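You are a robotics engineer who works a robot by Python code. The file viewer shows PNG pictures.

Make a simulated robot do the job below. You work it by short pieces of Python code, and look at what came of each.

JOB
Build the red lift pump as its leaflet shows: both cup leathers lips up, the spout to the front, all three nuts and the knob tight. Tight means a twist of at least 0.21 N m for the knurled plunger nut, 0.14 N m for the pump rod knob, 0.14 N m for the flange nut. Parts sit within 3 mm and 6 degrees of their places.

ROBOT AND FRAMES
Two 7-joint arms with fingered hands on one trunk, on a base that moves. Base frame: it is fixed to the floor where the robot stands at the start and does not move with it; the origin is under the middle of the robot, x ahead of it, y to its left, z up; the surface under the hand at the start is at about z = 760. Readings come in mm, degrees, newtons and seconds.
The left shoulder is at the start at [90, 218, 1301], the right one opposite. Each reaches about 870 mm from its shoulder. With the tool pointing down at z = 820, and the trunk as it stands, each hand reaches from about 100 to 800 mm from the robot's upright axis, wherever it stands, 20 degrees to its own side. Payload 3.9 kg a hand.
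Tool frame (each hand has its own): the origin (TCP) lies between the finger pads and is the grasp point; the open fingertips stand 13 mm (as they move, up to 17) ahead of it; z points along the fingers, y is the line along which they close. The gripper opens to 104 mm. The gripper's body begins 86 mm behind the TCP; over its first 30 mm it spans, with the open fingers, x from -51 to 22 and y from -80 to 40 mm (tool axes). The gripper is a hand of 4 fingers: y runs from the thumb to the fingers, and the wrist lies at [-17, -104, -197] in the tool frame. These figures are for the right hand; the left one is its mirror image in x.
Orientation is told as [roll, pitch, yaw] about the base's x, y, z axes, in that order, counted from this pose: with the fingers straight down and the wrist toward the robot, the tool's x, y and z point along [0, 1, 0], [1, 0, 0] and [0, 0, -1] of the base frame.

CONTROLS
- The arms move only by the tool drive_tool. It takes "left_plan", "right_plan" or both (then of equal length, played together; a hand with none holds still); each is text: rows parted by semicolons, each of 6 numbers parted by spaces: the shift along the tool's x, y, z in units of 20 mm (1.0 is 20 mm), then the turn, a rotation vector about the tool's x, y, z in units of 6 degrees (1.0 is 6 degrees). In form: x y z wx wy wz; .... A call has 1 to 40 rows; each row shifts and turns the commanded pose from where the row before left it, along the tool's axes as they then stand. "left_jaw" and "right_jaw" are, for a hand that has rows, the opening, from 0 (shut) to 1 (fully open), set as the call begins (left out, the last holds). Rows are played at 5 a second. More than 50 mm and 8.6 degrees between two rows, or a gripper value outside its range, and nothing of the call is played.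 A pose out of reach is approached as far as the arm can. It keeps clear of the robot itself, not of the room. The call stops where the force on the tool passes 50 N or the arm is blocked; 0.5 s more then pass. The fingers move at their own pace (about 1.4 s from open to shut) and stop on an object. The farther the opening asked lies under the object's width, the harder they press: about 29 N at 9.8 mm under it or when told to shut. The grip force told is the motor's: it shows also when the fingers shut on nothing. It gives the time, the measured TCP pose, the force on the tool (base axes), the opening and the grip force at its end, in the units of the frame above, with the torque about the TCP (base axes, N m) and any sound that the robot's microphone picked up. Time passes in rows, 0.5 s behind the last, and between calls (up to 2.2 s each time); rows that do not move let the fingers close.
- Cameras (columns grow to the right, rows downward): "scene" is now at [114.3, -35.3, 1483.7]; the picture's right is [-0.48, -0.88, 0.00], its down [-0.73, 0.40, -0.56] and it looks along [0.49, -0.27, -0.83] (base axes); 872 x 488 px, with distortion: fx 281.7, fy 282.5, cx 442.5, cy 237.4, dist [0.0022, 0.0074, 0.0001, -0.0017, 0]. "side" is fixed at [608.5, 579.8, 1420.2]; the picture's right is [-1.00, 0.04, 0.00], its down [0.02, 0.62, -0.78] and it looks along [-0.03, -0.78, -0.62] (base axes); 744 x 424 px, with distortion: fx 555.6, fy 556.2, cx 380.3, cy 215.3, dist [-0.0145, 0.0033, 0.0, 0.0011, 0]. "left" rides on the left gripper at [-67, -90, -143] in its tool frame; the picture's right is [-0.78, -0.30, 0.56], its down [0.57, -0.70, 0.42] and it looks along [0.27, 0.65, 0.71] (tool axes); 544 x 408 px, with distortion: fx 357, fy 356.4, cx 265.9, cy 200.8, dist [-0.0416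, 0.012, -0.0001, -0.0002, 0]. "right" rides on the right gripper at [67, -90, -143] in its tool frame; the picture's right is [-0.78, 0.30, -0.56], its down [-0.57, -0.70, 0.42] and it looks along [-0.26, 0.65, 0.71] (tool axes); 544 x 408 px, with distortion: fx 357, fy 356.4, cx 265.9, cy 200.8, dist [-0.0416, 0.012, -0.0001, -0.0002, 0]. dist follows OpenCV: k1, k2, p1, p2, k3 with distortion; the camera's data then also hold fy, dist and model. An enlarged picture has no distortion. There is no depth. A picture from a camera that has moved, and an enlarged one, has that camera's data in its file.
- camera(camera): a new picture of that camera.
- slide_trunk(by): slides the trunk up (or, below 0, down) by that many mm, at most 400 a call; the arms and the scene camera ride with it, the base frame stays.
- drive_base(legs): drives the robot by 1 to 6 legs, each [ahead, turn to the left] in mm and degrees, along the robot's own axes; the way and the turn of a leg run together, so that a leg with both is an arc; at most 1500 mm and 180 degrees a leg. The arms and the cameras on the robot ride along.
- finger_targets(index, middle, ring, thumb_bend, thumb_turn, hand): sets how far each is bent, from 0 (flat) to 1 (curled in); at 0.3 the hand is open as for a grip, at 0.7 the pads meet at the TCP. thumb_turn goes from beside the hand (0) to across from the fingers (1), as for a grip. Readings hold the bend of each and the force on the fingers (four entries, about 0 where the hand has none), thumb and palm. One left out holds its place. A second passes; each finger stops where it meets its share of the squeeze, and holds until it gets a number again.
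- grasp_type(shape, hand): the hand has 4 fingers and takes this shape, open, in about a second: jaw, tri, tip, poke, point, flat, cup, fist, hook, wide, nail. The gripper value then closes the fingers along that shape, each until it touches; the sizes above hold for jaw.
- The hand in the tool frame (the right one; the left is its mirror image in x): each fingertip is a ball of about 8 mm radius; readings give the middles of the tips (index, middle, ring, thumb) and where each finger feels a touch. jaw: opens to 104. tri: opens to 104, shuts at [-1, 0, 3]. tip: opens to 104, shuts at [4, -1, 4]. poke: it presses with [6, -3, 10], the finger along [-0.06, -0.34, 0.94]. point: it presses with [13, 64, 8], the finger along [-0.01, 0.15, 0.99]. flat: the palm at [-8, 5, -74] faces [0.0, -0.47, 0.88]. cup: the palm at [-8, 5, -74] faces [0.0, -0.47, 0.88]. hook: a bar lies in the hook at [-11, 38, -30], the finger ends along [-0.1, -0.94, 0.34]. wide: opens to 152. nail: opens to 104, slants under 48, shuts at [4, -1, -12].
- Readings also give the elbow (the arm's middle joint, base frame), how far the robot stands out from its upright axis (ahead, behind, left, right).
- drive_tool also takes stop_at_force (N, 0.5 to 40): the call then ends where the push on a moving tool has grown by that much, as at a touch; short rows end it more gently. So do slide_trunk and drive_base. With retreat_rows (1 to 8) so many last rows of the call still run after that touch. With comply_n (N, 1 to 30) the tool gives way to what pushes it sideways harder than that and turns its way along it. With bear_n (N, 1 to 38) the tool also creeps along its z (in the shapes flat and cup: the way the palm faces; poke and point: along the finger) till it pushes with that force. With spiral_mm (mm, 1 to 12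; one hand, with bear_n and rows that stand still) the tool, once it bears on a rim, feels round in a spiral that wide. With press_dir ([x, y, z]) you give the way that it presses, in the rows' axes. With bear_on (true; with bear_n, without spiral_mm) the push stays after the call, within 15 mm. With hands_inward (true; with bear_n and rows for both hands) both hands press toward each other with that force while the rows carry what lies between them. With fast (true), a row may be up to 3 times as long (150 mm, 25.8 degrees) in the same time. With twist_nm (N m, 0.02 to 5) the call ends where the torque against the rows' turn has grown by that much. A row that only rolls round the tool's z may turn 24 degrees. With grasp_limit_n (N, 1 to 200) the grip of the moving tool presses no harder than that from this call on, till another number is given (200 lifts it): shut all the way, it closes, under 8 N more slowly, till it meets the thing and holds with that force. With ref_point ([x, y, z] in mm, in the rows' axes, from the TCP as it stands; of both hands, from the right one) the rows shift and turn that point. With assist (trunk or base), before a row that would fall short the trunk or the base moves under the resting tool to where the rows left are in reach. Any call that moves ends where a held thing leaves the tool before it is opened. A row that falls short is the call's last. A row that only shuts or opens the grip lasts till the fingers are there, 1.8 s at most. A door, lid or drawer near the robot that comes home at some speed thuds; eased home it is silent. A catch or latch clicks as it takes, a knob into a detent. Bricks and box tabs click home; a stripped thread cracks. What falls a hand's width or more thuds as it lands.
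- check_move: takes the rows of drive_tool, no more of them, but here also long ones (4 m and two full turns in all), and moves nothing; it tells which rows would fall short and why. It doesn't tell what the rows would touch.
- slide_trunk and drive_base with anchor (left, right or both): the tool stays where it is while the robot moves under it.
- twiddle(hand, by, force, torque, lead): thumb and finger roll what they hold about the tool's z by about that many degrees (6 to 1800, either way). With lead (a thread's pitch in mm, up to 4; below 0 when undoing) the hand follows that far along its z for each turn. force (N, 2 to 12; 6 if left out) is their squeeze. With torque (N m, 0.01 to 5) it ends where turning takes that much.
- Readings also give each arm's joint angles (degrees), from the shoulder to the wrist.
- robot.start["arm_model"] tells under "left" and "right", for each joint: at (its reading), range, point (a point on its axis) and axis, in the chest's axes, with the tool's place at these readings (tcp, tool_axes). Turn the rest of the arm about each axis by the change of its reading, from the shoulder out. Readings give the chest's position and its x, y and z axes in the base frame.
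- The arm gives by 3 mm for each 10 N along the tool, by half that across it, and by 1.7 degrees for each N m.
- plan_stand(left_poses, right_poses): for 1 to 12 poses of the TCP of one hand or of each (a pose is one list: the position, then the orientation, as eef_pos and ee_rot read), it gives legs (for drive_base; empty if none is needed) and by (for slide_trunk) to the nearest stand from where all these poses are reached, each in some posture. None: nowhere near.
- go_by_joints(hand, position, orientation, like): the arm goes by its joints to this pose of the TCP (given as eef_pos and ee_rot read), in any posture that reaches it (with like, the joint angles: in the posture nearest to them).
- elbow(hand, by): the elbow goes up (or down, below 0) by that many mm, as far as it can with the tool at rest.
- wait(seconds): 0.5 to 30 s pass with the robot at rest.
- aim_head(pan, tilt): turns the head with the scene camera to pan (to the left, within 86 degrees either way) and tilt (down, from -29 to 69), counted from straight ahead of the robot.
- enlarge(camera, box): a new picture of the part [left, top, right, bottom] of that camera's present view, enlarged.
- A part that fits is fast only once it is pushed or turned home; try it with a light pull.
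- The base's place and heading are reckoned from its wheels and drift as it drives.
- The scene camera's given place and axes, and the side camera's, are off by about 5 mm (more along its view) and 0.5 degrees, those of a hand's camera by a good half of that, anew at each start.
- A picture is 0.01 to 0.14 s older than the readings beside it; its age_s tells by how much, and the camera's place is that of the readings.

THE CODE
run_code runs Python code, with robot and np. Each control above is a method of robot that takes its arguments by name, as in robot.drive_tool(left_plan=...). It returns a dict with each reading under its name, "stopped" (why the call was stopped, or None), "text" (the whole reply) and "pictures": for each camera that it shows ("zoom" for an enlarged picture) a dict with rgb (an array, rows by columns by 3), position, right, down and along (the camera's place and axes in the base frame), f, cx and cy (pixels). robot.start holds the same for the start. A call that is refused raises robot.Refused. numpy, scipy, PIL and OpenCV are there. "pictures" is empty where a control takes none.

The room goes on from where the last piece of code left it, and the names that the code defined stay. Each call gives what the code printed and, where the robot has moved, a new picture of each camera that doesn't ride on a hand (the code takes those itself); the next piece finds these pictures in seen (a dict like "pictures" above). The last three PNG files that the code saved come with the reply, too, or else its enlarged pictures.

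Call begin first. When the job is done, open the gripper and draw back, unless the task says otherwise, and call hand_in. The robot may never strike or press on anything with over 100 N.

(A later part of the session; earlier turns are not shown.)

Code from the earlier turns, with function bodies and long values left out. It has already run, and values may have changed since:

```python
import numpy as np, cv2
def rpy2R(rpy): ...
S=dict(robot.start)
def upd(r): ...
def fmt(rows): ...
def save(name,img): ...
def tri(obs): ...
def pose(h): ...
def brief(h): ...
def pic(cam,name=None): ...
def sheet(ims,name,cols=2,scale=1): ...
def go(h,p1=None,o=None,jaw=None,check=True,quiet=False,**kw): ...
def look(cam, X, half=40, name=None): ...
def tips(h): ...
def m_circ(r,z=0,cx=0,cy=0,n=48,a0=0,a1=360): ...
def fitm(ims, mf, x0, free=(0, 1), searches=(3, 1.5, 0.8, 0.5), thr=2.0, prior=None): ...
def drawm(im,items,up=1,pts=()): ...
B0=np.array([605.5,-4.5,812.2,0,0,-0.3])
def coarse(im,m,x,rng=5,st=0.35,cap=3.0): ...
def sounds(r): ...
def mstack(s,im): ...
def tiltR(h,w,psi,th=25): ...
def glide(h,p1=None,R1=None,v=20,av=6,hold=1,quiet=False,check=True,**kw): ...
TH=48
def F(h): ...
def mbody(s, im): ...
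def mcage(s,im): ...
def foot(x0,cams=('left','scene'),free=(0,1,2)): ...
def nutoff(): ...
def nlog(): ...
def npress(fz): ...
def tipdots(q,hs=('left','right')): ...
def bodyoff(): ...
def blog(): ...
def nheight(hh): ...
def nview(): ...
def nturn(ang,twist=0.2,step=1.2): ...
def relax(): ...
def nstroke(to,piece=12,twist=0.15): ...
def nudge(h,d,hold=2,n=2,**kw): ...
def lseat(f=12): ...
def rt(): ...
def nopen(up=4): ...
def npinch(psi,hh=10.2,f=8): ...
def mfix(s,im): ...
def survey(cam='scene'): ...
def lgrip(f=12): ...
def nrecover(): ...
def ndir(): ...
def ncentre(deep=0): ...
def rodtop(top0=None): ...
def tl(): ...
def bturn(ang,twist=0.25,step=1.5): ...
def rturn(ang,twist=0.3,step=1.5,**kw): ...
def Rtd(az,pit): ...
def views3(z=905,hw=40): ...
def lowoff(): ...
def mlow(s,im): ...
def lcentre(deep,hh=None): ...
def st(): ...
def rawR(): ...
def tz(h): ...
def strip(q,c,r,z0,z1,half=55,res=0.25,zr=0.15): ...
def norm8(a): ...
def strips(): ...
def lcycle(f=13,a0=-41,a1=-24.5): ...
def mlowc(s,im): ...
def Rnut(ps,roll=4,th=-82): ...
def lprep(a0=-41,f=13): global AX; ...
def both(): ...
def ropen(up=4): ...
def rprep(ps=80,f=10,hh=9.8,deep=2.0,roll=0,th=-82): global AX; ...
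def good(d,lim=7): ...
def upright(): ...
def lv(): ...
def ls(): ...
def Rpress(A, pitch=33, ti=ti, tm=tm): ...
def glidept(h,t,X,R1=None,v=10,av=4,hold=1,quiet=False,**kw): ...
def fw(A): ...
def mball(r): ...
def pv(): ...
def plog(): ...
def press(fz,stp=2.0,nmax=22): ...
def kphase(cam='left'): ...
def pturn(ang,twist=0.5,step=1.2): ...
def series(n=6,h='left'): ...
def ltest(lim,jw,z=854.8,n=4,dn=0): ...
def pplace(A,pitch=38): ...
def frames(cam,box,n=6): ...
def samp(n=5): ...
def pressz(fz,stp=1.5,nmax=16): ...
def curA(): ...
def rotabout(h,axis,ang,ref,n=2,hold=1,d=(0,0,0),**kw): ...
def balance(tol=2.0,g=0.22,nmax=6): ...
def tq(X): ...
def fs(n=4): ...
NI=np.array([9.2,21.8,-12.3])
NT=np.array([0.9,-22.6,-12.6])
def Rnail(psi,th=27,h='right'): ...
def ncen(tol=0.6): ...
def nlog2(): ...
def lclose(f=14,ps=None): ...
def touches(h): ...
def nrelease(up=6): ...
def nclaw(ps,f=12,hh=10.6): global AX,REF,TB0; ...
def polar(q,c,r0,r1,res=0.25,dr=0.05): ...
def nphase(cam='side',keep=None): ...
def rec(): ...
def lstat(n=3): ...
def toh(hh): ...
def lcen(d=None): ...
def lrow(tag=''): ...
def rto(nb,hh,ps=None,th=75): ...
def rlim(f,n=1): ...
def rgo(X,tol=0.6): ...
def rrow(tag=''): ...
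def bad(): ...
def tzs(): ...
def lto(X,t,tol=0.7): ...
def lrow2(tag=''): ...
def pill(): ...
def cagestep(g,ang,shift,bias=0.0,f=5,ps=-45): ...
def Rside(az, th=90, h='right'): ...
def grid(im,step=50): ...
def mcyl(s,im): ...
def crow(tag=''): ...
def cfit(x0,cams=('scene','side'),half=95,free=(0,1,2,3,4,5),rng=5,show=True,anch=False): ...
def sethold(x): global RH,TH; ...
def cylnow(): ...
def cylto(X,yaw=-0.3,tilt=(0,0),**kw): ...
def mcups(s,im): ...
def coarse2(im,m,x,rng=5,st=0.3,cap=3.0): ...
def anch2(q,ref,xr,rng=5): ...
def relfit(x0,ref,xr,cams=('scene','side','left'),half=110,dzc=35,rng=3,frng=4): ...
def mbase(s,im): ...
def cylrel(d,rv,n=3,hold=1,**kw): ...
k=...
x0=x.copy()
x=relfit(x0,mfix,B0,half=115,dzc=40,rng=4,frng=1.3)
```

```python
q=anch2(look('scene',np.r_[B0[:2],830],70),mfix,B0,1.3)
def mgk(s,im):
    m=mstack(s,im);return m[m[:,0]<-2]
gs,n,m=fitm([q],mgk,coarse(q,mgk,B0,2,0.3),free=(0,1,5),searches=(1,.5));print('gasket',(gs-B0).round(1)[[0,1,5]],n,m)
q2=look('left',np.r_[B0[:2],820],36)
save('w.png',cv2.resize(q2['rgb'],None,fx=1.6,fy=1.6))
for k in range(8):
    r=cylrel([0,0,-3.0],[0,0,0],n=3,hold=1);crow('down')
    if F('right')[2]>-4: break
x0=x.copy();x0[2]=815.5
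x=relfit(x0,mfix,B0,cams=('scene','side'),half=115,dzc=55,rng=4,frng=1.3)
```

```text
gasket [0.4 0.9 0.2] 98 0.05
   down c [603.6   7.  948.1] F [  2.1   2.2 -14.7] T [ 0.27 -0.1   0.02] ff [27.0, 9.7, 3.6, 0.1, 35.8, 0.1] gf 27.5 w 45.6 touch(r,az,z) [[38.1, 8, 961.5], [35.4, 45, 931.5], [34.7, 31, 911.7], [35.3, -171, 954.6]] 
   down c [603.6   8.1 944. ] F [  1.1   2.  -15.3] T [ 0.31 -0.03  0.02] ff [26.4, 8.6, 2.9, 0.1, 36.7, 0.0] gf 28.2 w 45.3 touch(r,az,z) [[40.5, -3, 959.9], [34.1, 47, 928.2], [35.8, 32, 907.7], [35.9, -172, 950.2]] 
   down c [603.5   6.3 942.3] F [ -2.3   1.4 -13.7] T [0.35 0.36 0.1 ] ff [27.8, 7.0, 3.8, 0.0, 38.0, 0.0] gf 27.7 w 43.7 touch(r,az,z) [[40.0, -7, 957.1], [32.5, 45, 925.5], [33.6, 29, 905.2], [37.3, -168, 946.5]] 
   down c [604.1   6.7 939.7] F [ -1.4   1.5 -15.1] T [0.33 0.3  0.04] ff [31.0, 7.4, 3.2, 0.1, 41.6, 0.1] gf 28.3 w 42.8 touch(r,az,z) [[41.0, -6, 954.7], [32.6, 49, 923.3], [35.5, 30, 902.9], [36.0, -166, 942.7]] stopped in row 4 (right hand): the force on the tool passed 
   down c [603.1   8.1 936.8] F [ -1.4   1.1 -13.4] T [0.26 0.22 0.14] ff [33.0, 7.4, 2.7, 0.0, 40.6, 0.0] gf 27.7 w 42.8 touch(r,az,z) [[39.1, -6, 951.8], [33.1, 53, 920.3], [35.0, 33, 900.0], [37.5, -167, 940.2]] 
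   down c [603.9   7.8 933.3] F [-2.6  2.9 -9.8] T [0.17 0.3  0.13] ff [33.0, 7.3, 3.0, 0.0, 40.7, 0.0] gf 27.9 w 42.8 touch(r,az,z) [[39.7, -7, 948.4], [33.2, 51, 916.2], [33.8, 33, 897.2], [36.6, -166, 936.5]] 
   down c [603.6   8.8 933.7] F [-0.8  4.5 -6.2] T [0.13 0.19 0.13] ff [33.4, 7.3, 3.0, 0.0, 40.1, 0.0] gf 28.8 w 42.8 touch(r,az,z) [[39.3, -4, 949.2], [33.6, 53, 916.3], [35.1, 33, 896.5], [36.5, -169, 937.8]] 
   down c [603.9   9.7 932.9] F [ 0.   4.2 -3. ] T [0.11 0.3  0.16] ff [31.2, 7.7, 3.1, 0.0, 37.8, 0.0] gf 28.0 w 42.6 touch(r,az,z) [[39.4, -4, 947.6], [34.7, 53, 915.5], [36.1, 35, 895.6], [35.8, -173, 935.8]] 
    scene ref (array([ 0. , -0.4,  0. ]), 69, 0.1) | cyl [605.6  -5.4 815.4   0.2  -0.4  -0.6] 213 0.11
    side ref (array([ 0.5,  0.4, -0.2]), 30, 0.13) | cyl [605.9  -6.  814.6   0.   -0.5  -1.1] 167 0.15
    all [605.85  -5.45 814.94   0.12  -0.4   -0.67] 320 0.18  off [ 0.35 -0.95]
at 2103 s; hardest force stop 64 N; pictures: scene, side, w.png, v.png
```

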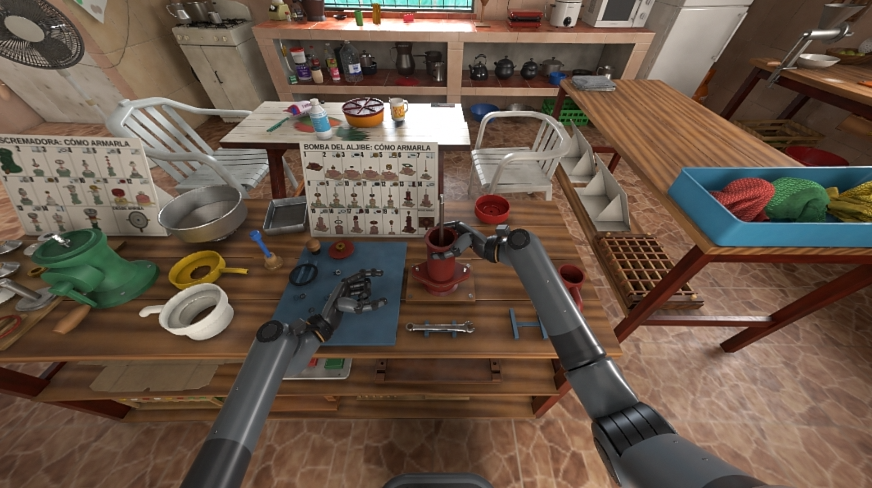

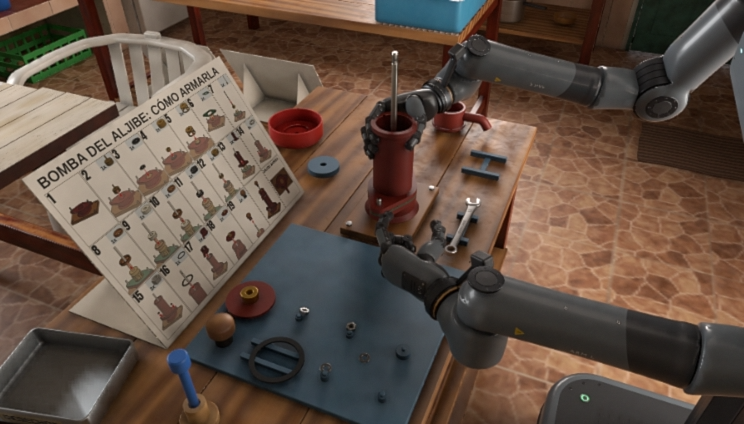

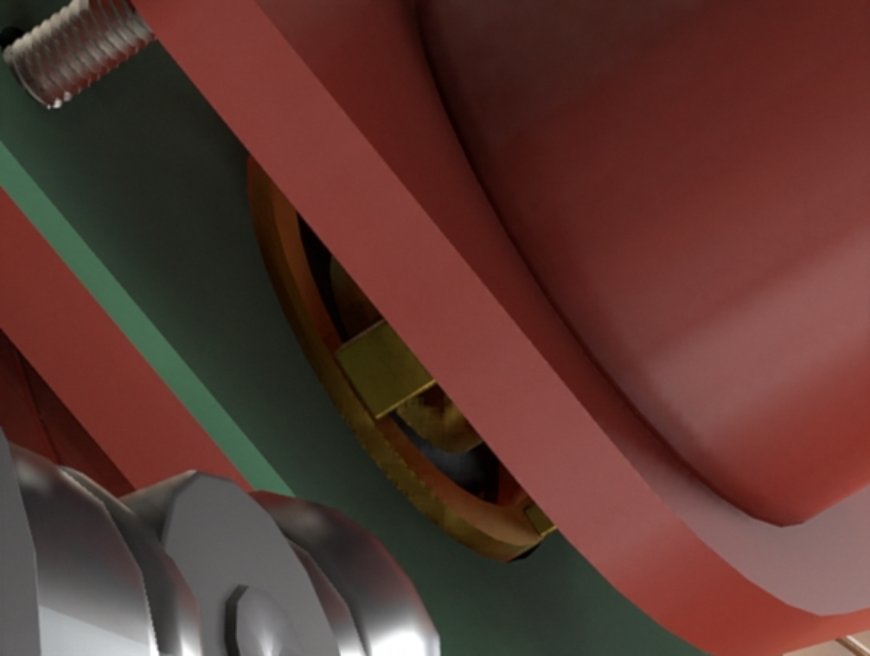

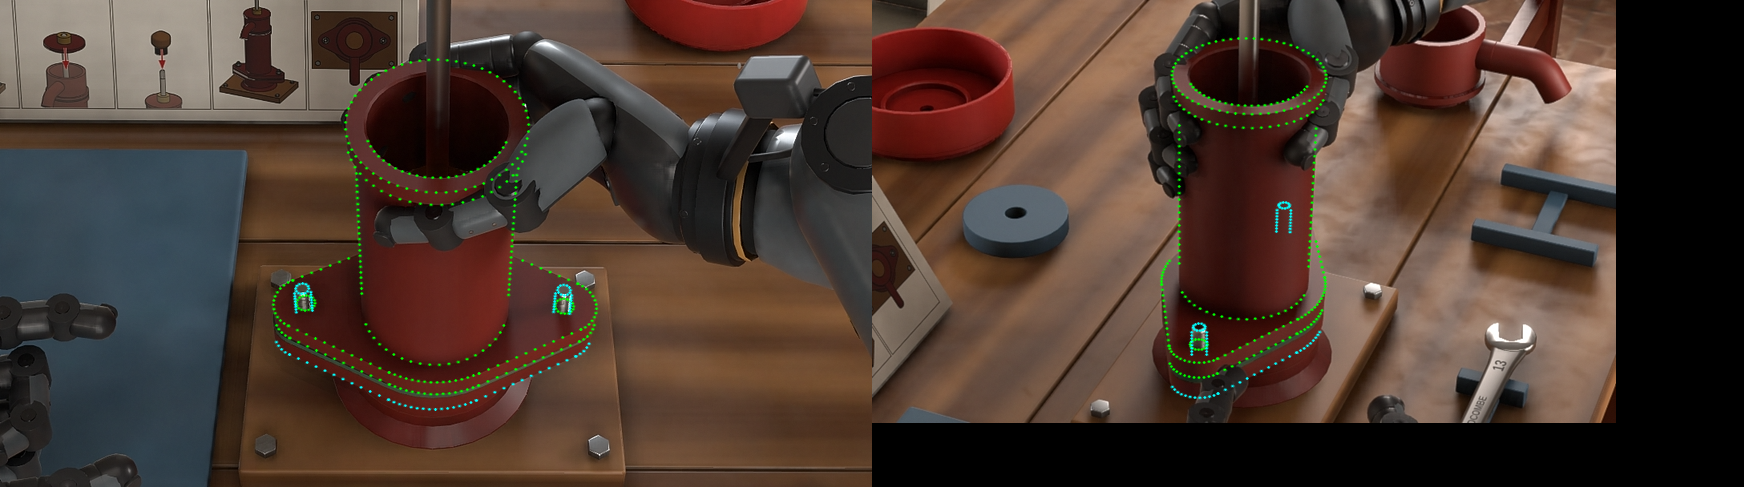

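```python
go('right',jaw=1.0,check=False,quiet=True,hold=4);crow('open')
p,R=pose('right');z=R[:,2].copy();z[2]=0;z/=np.linalg.norm(z)
glide('right',p-z*30+[0,0,1],v=6,quiet=True,stop_at_force=5);crow('back')
glide('right',p-z*95+[0,0,30],v=12,quiet=True,stop_at_force=6);crow('back')
x=relfit(x,mfix,B0,cams=('scene','side'),half=115,dzc=55,rng=3,frng=1.3);XC=x.copy();tl()
sheet([look('left',[605,30,822],40)['rgb'],look('right',[605,-40,825],45)['rgb']],'w.png',2,1.3)
```

```text
open c [605.3   4.7 937.9] F [ 1.3 -5.4 -2. ] T [0.05 0.24 0.58] ff [0.1, 0.0, 0.0, 0.1, 0.1, 0.1] gf 0.1 w 103.0 touch(r,az,z) [] 
   back c [609.8 -22.4 927.8] F [-0.2 -0.2 -0.6] T [-0.    0.01  0.02] ff [0.0, 0.0, 0.1, 0.0, 0.1, 0.0] gf 0.0 w 102.6 touch(r,az,z) [] 
   back c [627.  -90.1 968.7] F [-0.3 -0.3 -0.1] T [-0.03  0.01 -0.02] ff [0.2, 0.0, 0.0, 0.1, 0.0, 0.1] gf 0.3 w 102.6 touch(r,az,z) [] 
    scene ref (array([ 0. , -0.4,  0. ]), 80, 0.12) | cyl [605.4  -3.9 815.2   0.    0.   -0.8] 244 0.1
    side ref (array([ 0.5,  0.4, -0.3]), 30, 0.11) | cyl [606.7  -6.9 812.5  -0.1  -0.   -1. ] 180 0.12
    all [605.81  -3.93 814.57  -0.06   0.04  -0.88] 349 0.16  off [0.31 0.57]
   top [ 0.4  0.1 -0. ]
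at 2113 s; pictures: scene, side, v.png, w.png
```

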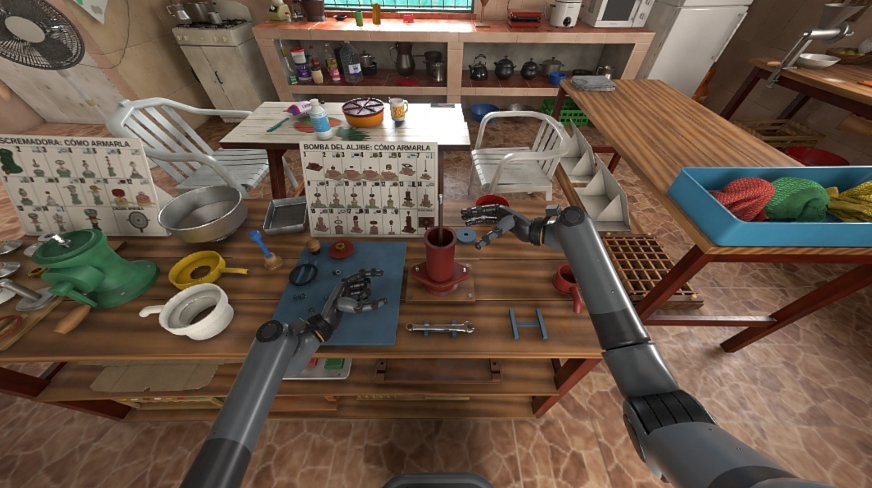

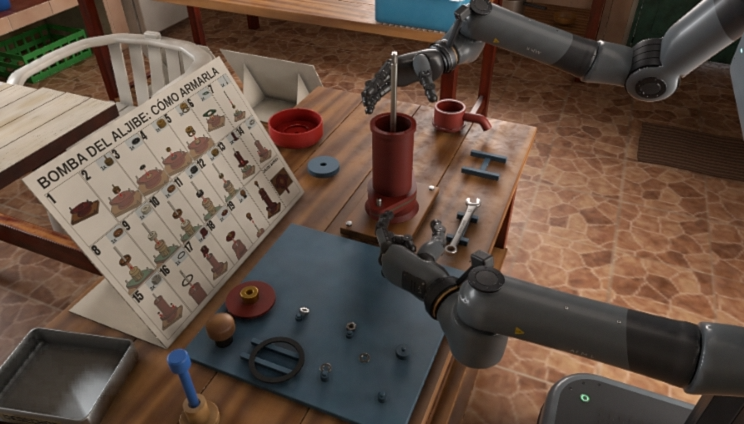

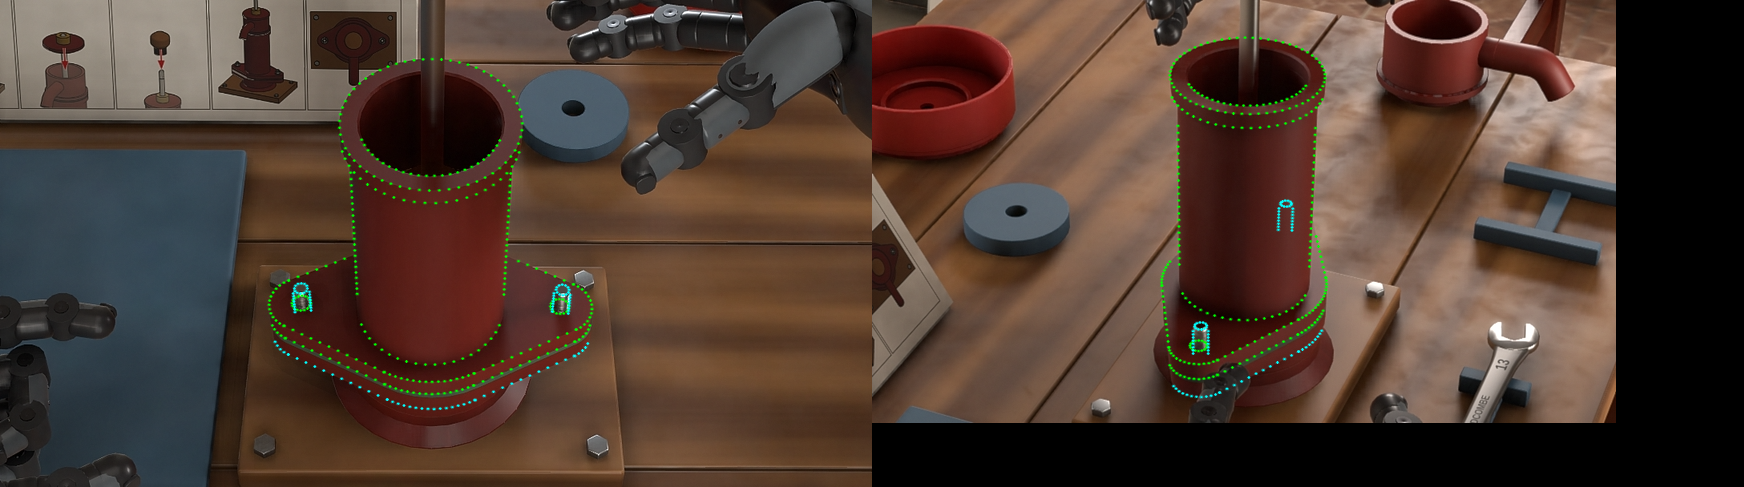

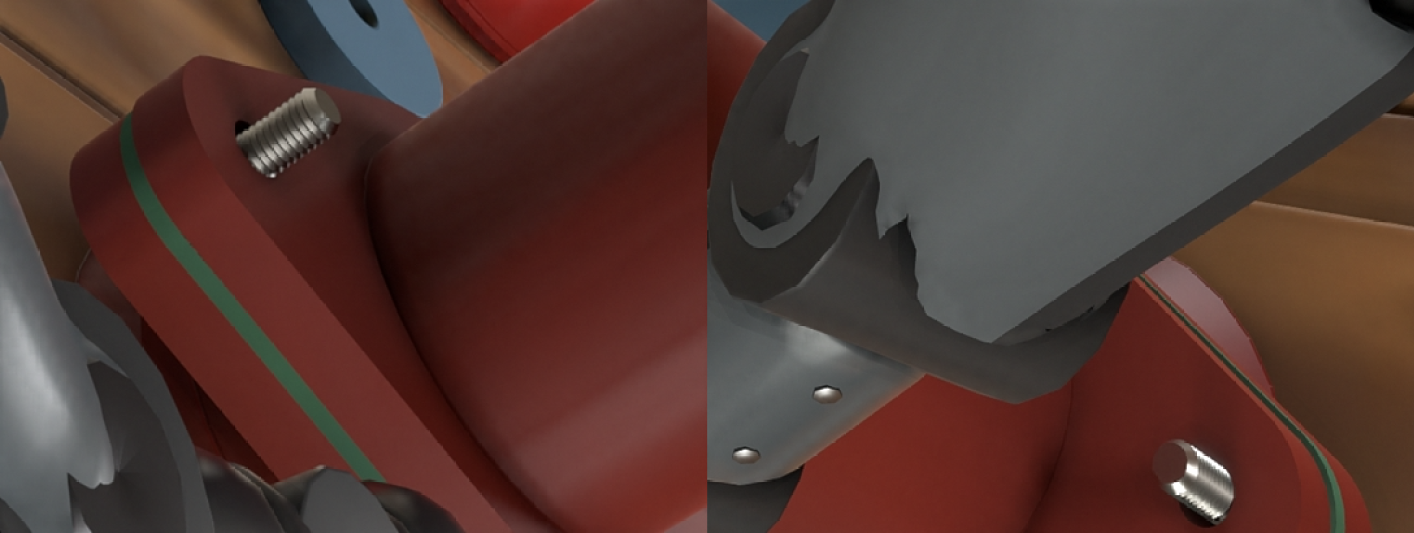

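```python
print(S['chest position'],S['left_joint angles'])
glide('right',[600,-220,1010],Rside(100,60),v=20,quiet=True)
glide('left',[520,170,960],v=20,quiet=True)
glide('left',[540,240,950],tiltR('left',47.6,-5,40)[0],v=20,quiet=True)
glide('left',[560,290,880],[0,0,-10],v=20);print(S['left_joint angles'])
upd(robot.grasp_type(shape='nail',hand='left'))
ims=[look('left',np.array(X),28)['rgb'] for X in([558,372,772],[515,333,772],[633,295,774],[555,295,774])]
sheet(ims,'v.png',2,1)
sheet([look('side',np.array([570,330,772]),80)['rgb'],look('scene',np.array([570,330,772]),80)['rgb']],'w.png',2,1)
```

```text
[0.5, 0.2, 1235.3] [-13.1, 15.0, -1.2, 102.0, 103.9, -37.8, -1.1]
left p [560.1 289.6 881.4] rpy [  0.2   0.3 -10.4] F [-0.3  0.3 -0.4] T [ 0.02 -0.01  0.01] w 58.4 gf 0.0 ff [0.0, 0.1, 0.0, 0.0, 0.0, 0.0] stop: None
[9.0, 57.6, -25.8, 113.3, 36.9, -57.2, 30.9]
at 2126 s; pictures: scene, side, v.png, w.png
```

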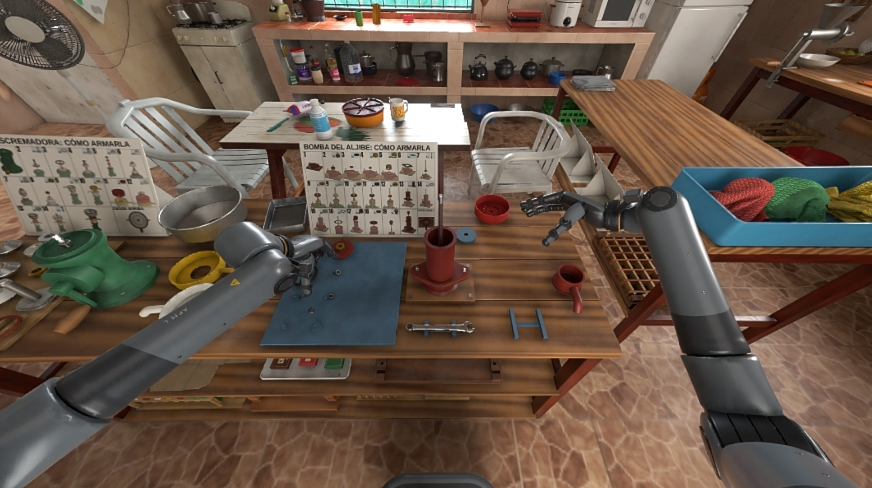

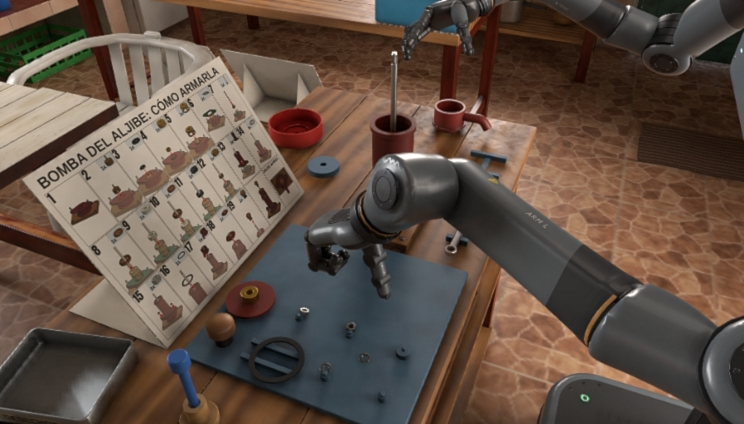

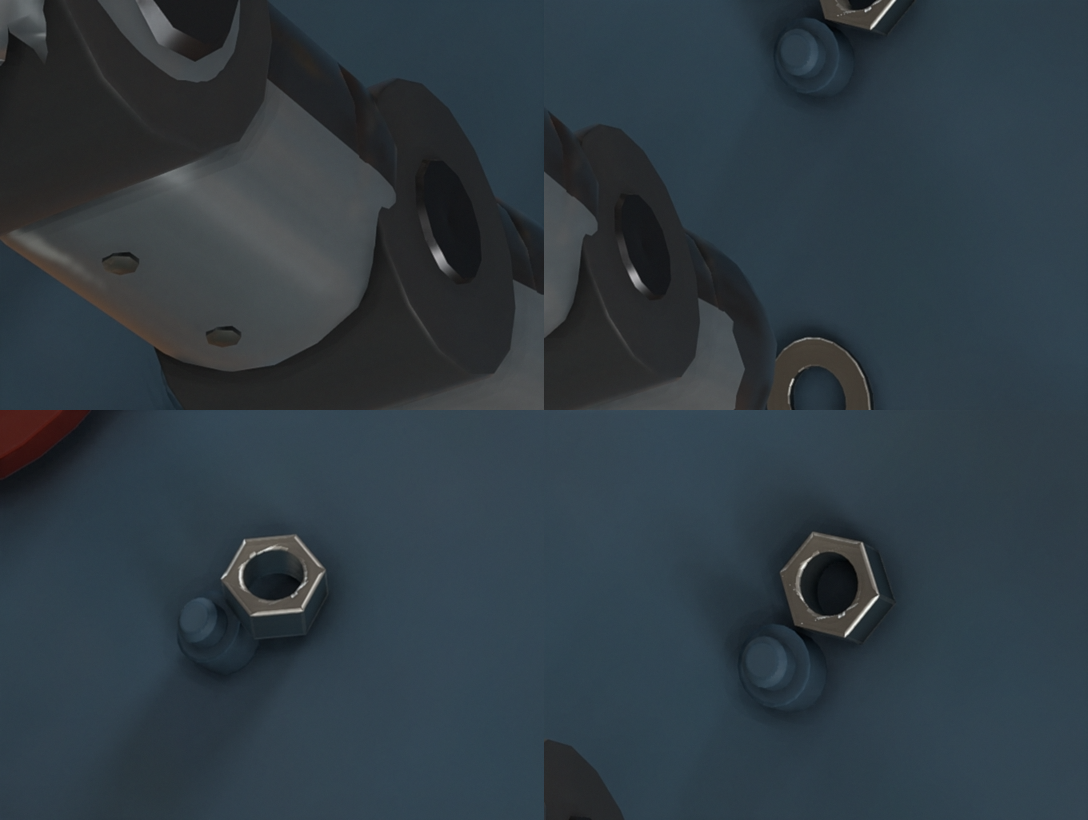

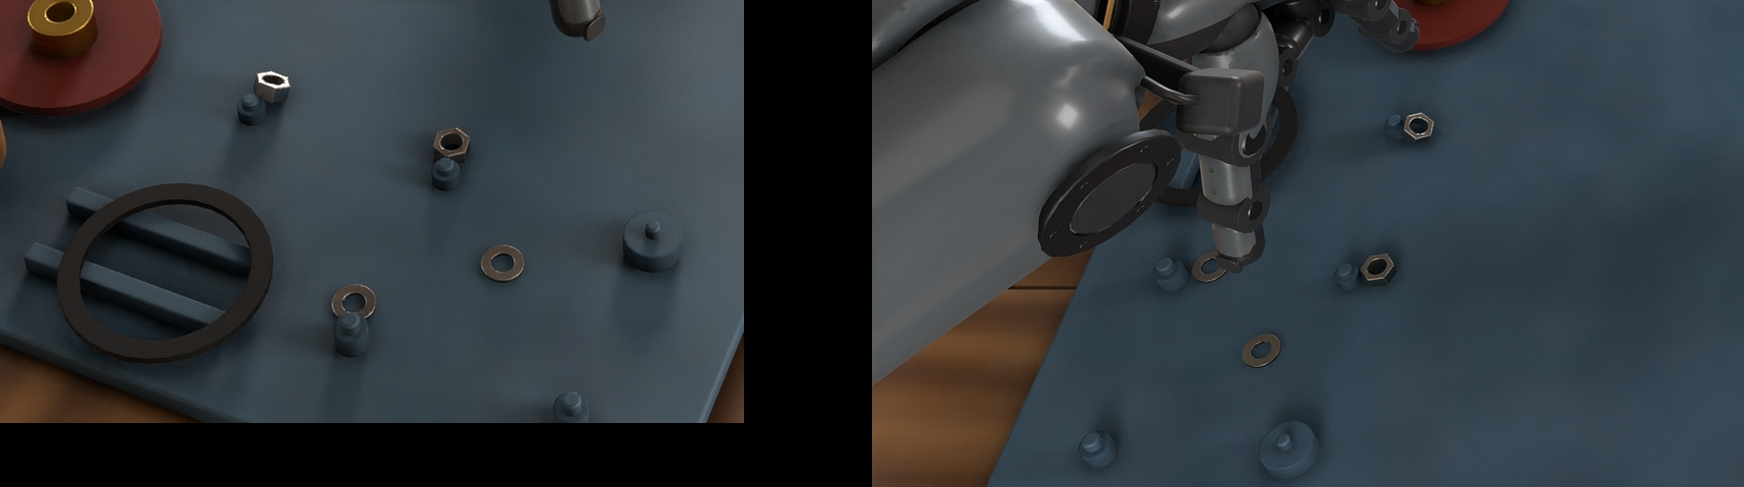

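```python
import inspect
a=pic('left');b=look('side',[570,320,775],90);c=pic('scene')
sheet([a['rgb'],b['rgb'],c['rgb']],'a.png',2)
brief('left');print(tips('left').round(1))
```

```text
left p [560.3 289.6 881.3] rpy [  0.1   0.3 -10.3] F [ 0.2  0.3 -0.3] T [ 0.01  0.03 -0.03] w 93.3 gf 0.0 ff [0.0, 0.0, 0.1, 0.0, 0.0, 0.0] stop: None
[[610.4 267.9 876.3]
 [558.9 301.3 927.2]
 [558.5 319.8 935.4]
 [501.2 300.1 881. ]]
at 2128 s; pictures: a.png
```

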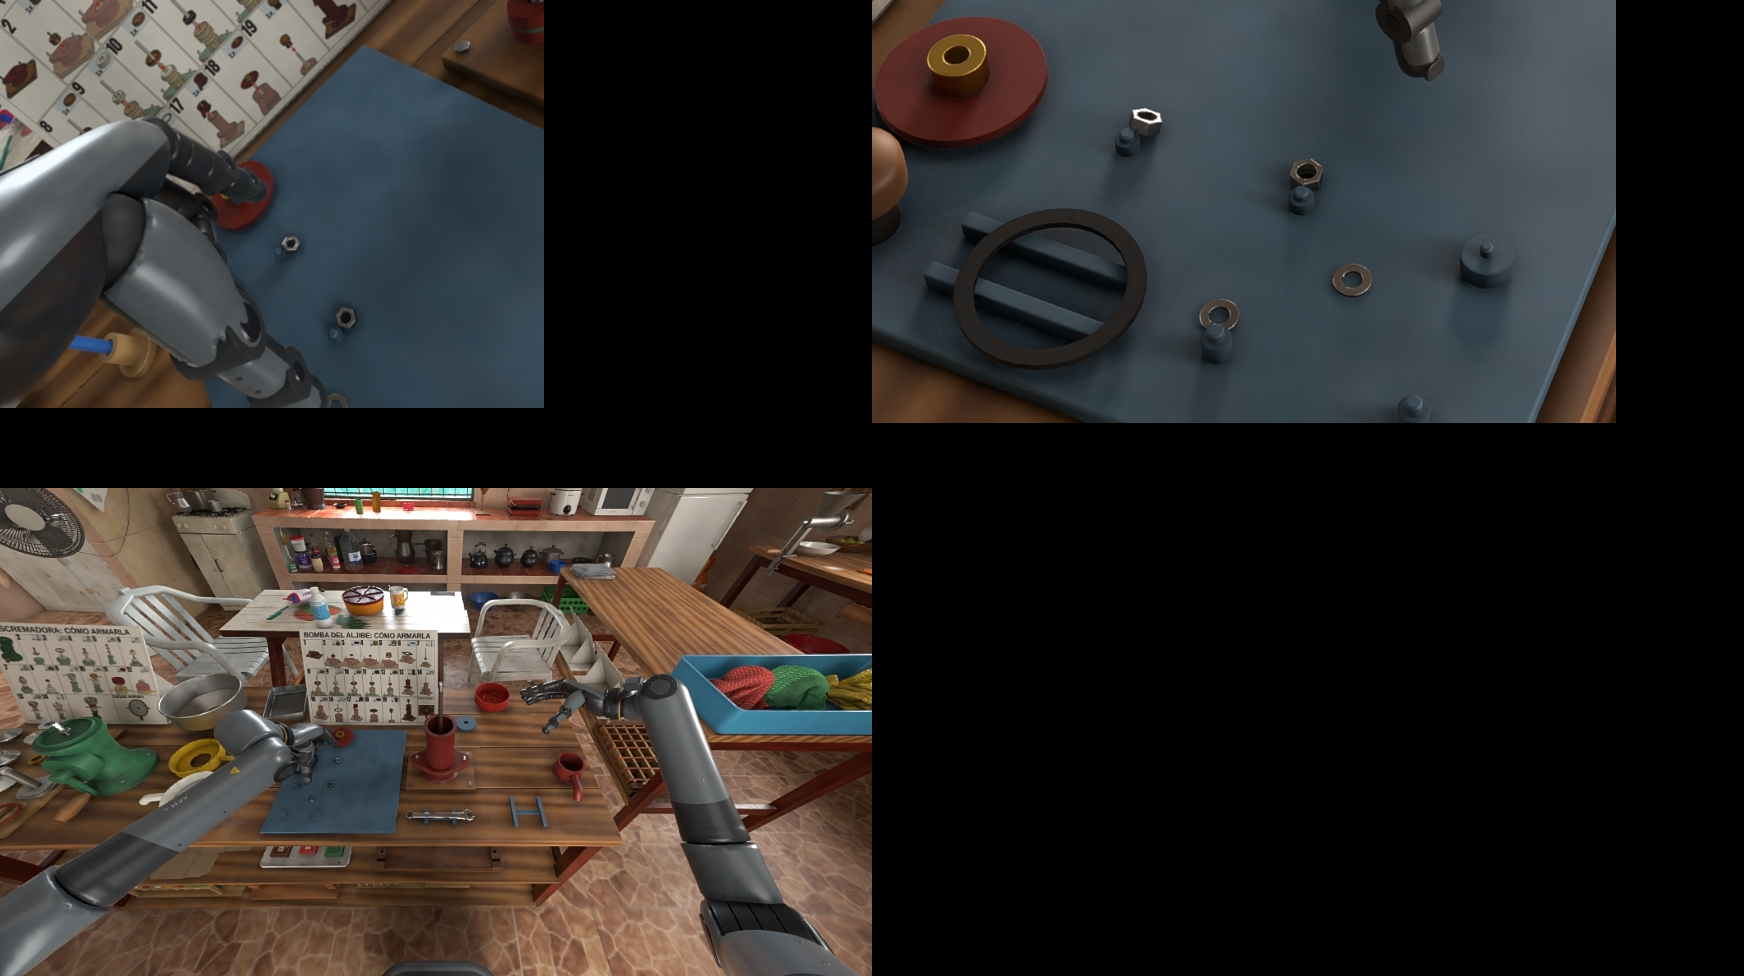

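```python
go('left',jaw=0.255,check=False,hold=4)
print(S['left_fingertips'],S['left_gripper_width'])
p,R=pose('left');print(tips('left').round(1))
a=look('left',p+[0,0,5],35);b=look('side',p+[0,0,5],40);c=look('scene',p,60)
sheet([a['rgb'],b['rgb'],c['rgb']],'a.png',2)
print(NI,NT)
```

```text
left p [560.3 289.6 881.3] rpy [  0.1   0.3 -10.3] F [-0.  -0.4 -0.8] T [ 0.01  0.01 -0.03] w 27.0 gf 0.0 ff [0.0, 0.1, 0.0, 0.0, 0.0, 0.1] stop: None
[[-9.0, 19.8, -11.9], [11.3, -3.7, -45.9], [29.4, -7.5, -54.0], [0.3, -22.0, -12.5]] 27.0
[[578.3 277.2 893.1]
 [558.9 301.3 927.2]
 [558.5 319.8 935.4]
 [538.8 293.8 893.9]]
[  9.2  21.8 -12.3] [  0.9 -22.6 -12.6]
at 2132 s; pictures: scene, side, a.png
```

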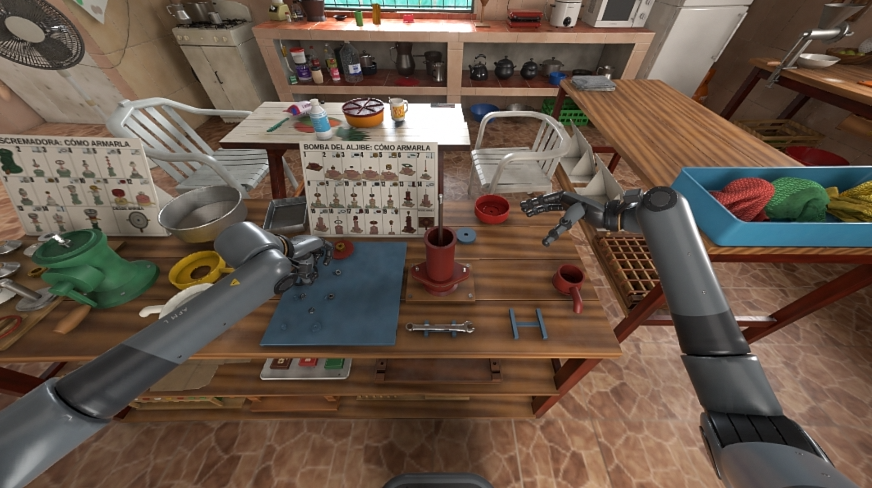

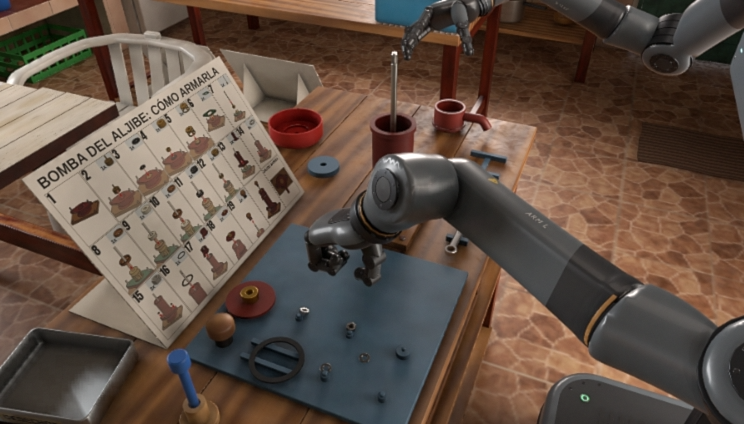

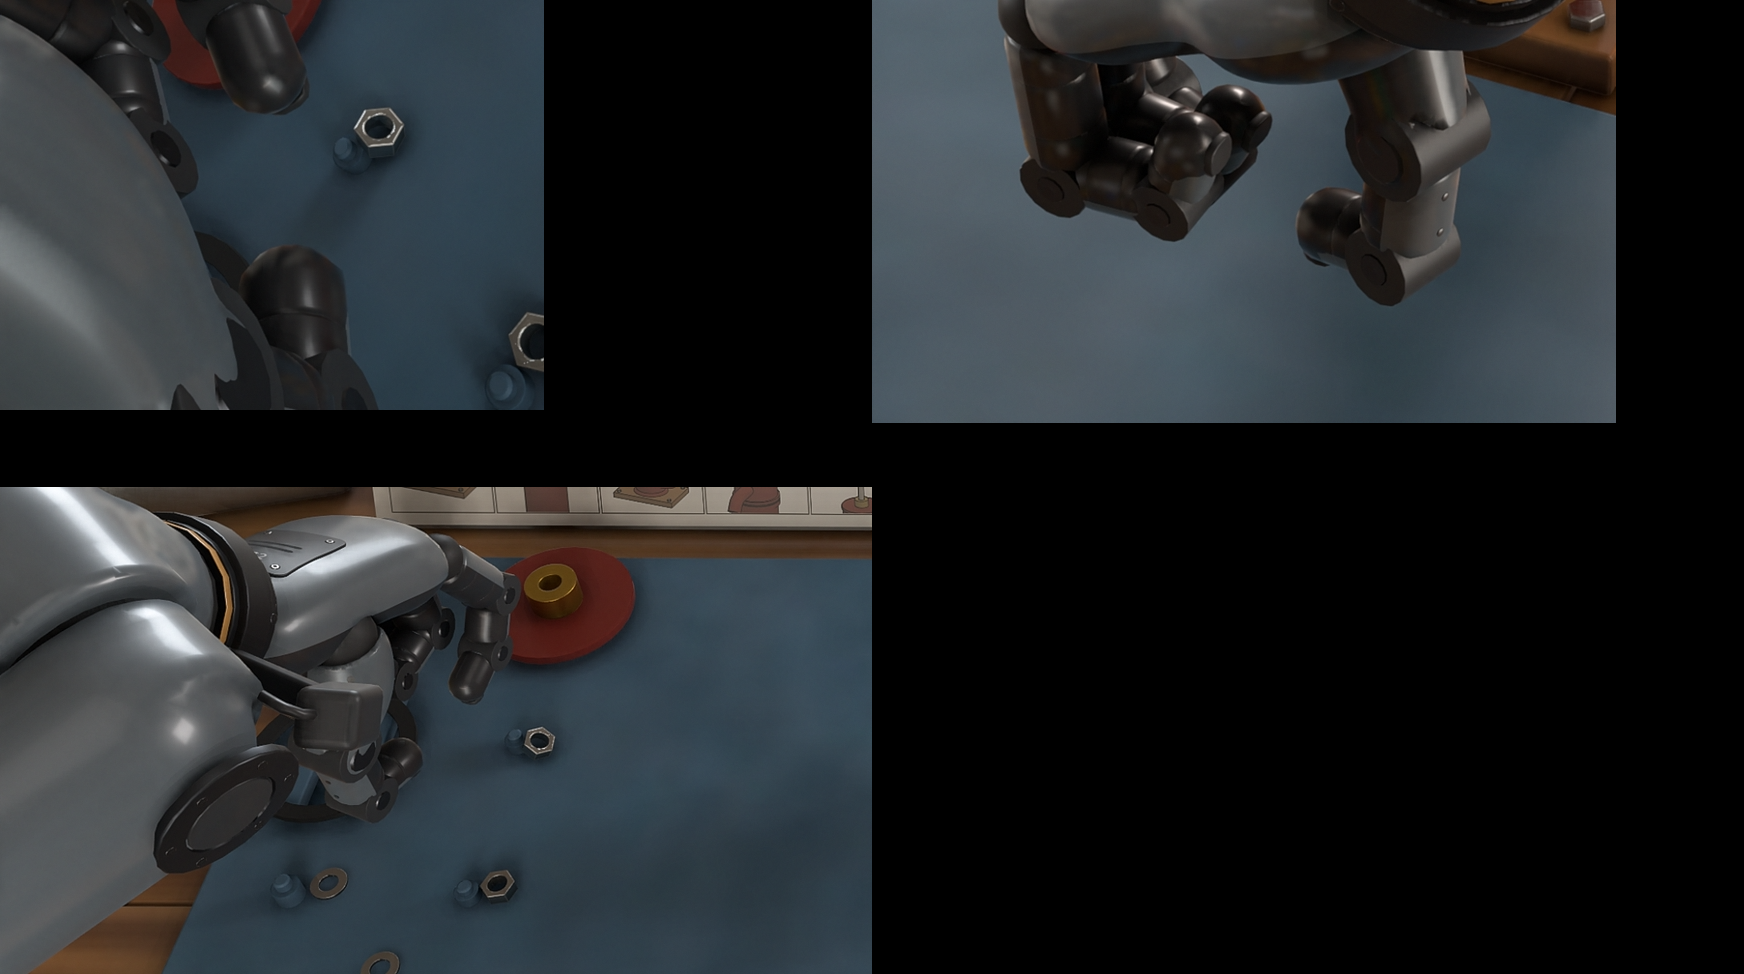

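```python
def mid(h):
    t=np.array(S[h+'_fingertips']);return (t[0]+t[3])/2
tm=np.array([-4.3,-1.1,-4.0])
Rl=rpy2R([0,0,-5])
glidept('left',tm,[558.1,369.6,810],Rl,v=20)
def m_wash(): return np.vstack([m_circ(8.1,n=40),m_circ(4.2,n=24)])
MW=m_wash()
w1=np.array([558.1,369.6,772.1])
qs=[look('left',w1,25),look('side',w1,25),look('scene',w1,25)]
out=[]
for q in qs:
    x,n,m=fitm([q],MW,coarse(q,MW,np.r_[w1,0,0,0],4),searches=(1.2,.7,.4));print(q['cam'],x[:3].round(2),n,m);out.append(drawm(q,[(MW,x)]))
sheet(out,'a.png',2)
print(tips('left').round(1),mid('left'))
```

```text
at [557.3 370.3 808.4] F [-0.9  0.7  0.7] [4.1, 56.4, -24.8, 99.7, 37.5, -44.4, 26.1] 
left [558.76 370.31 772.1 ] 57 0.09
side [557.75 369.83 772.1 ] 57 0.04
scene [557.66 370.73 772.1 ] 56 0.07
[[577.7 363.8 816.4]
 [556.  386.2 850.3]
 [553.8 404.6 858.3]
 [536.9 376.7 816.9]] [ -4.35  -1.1  -12.2 ]
at 2134 s; pictures: scene, side, a.png
```

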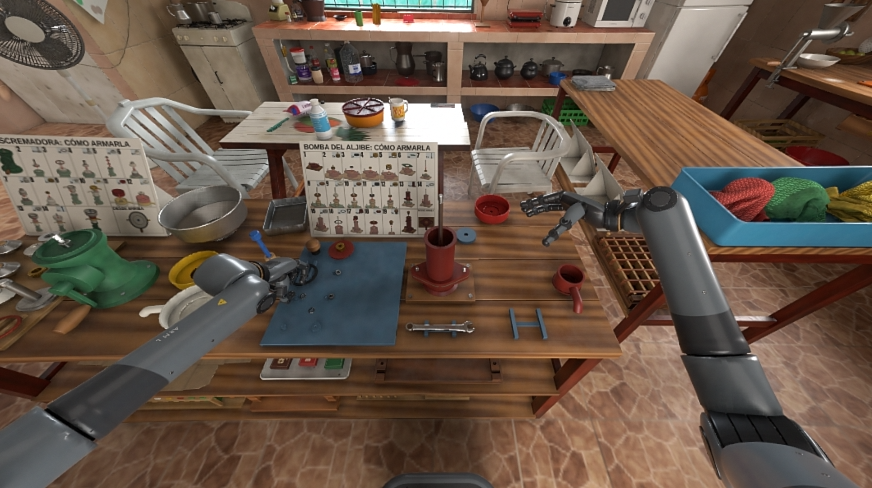

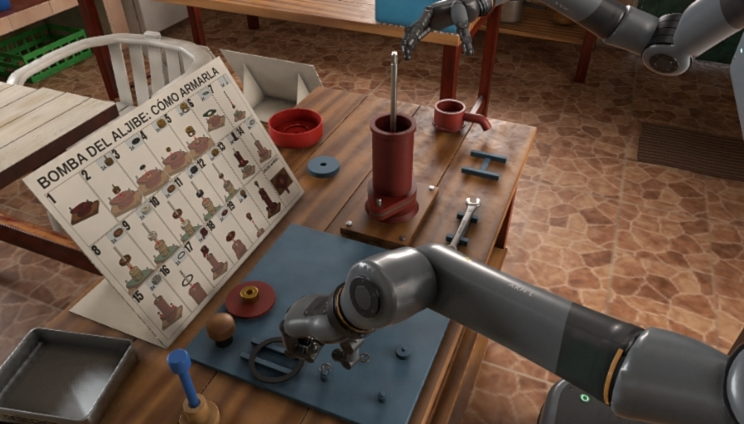

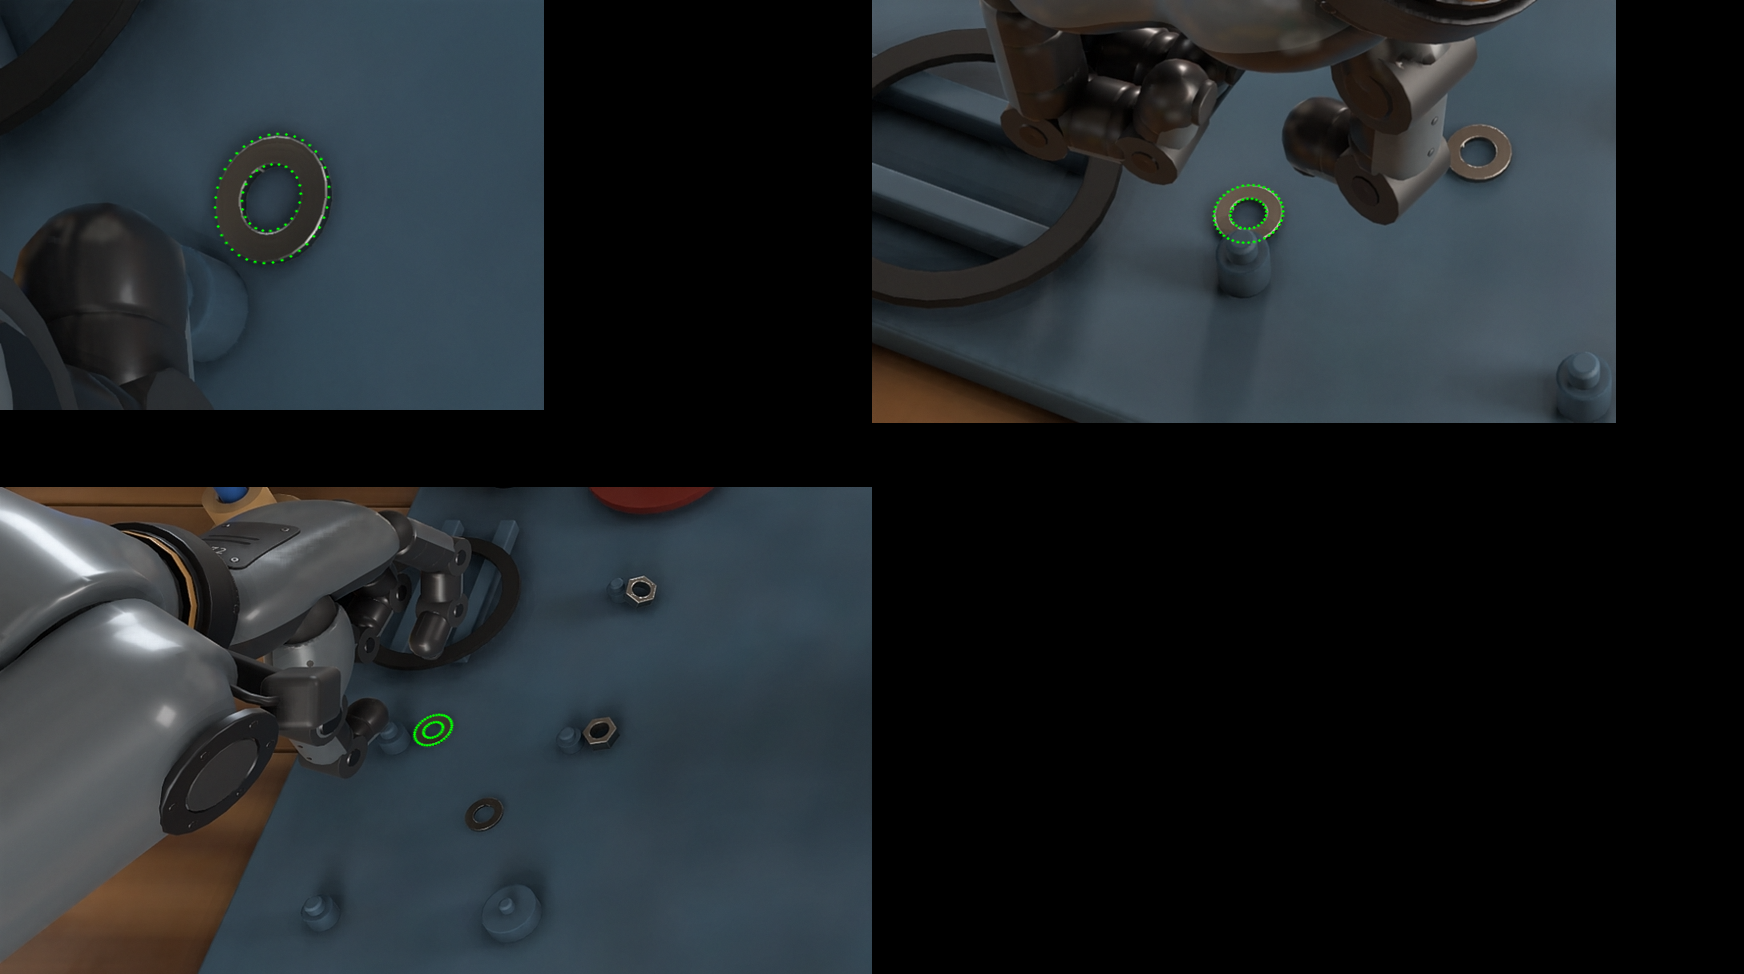

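```python
X,e=tri([(qs[1],[1242-872,241]),(qs[2],[388,724-487])]);print('peg top',X,e)
glidept('left',tm,[558.3,370.2,781],Rl,v=8,stop_at_force=3)
qs=[look('left',w1,25),look('side',w1,25),look('scene',w1,25)]
out=[]
for q in qs:
    x,n,m=fitm([q],MW,coarse(q,MW,np.r_[w1,0,0,0],3),searches=(1.2,.7,.4));print(q['cam'],x[:3].round(2),n,m);out.append(drawm(q,[(MW,x)],pts=tips('left')))
sheet(out,'a.png',2)
print(tips('left').round(1),mid('left'));brief('left')
```

```text
peg top [551.62 384.73 784.65] [0.82, 0.82]
  at [556.9 372.1 782. ] F [-0.2 -0.1  0.1] [4.8, 53.6, -26.7, 95.5, 35.1, -42.0, 25.3] 
left [557.17 368.98 772.1 ] 58 0.1
side [557.74 369.82 772.1 ] 55 0.04
scene [557.12 371.22 772.1 ] 32 0.16
[[577.3 365.6 789.9]
 [555.7 387.7 824. ]
 [553.5 406.  832.2]
 [536.5 378.5 790.5]] [ -4.35  -1.1  -12.2 ]
left p [558.4 376.4 778. ] rpy [ 0.3  0.  -5. ] F [-0.2 -0.1  0.1] T [-0.02  0.04 -0.06] w 27.0 gf 0.0 ff [0.0, 0.0, 0.1, 0.1, 0.0, 0.1] stop: None
at 2136 s; pictures: scene, side, a.png
```

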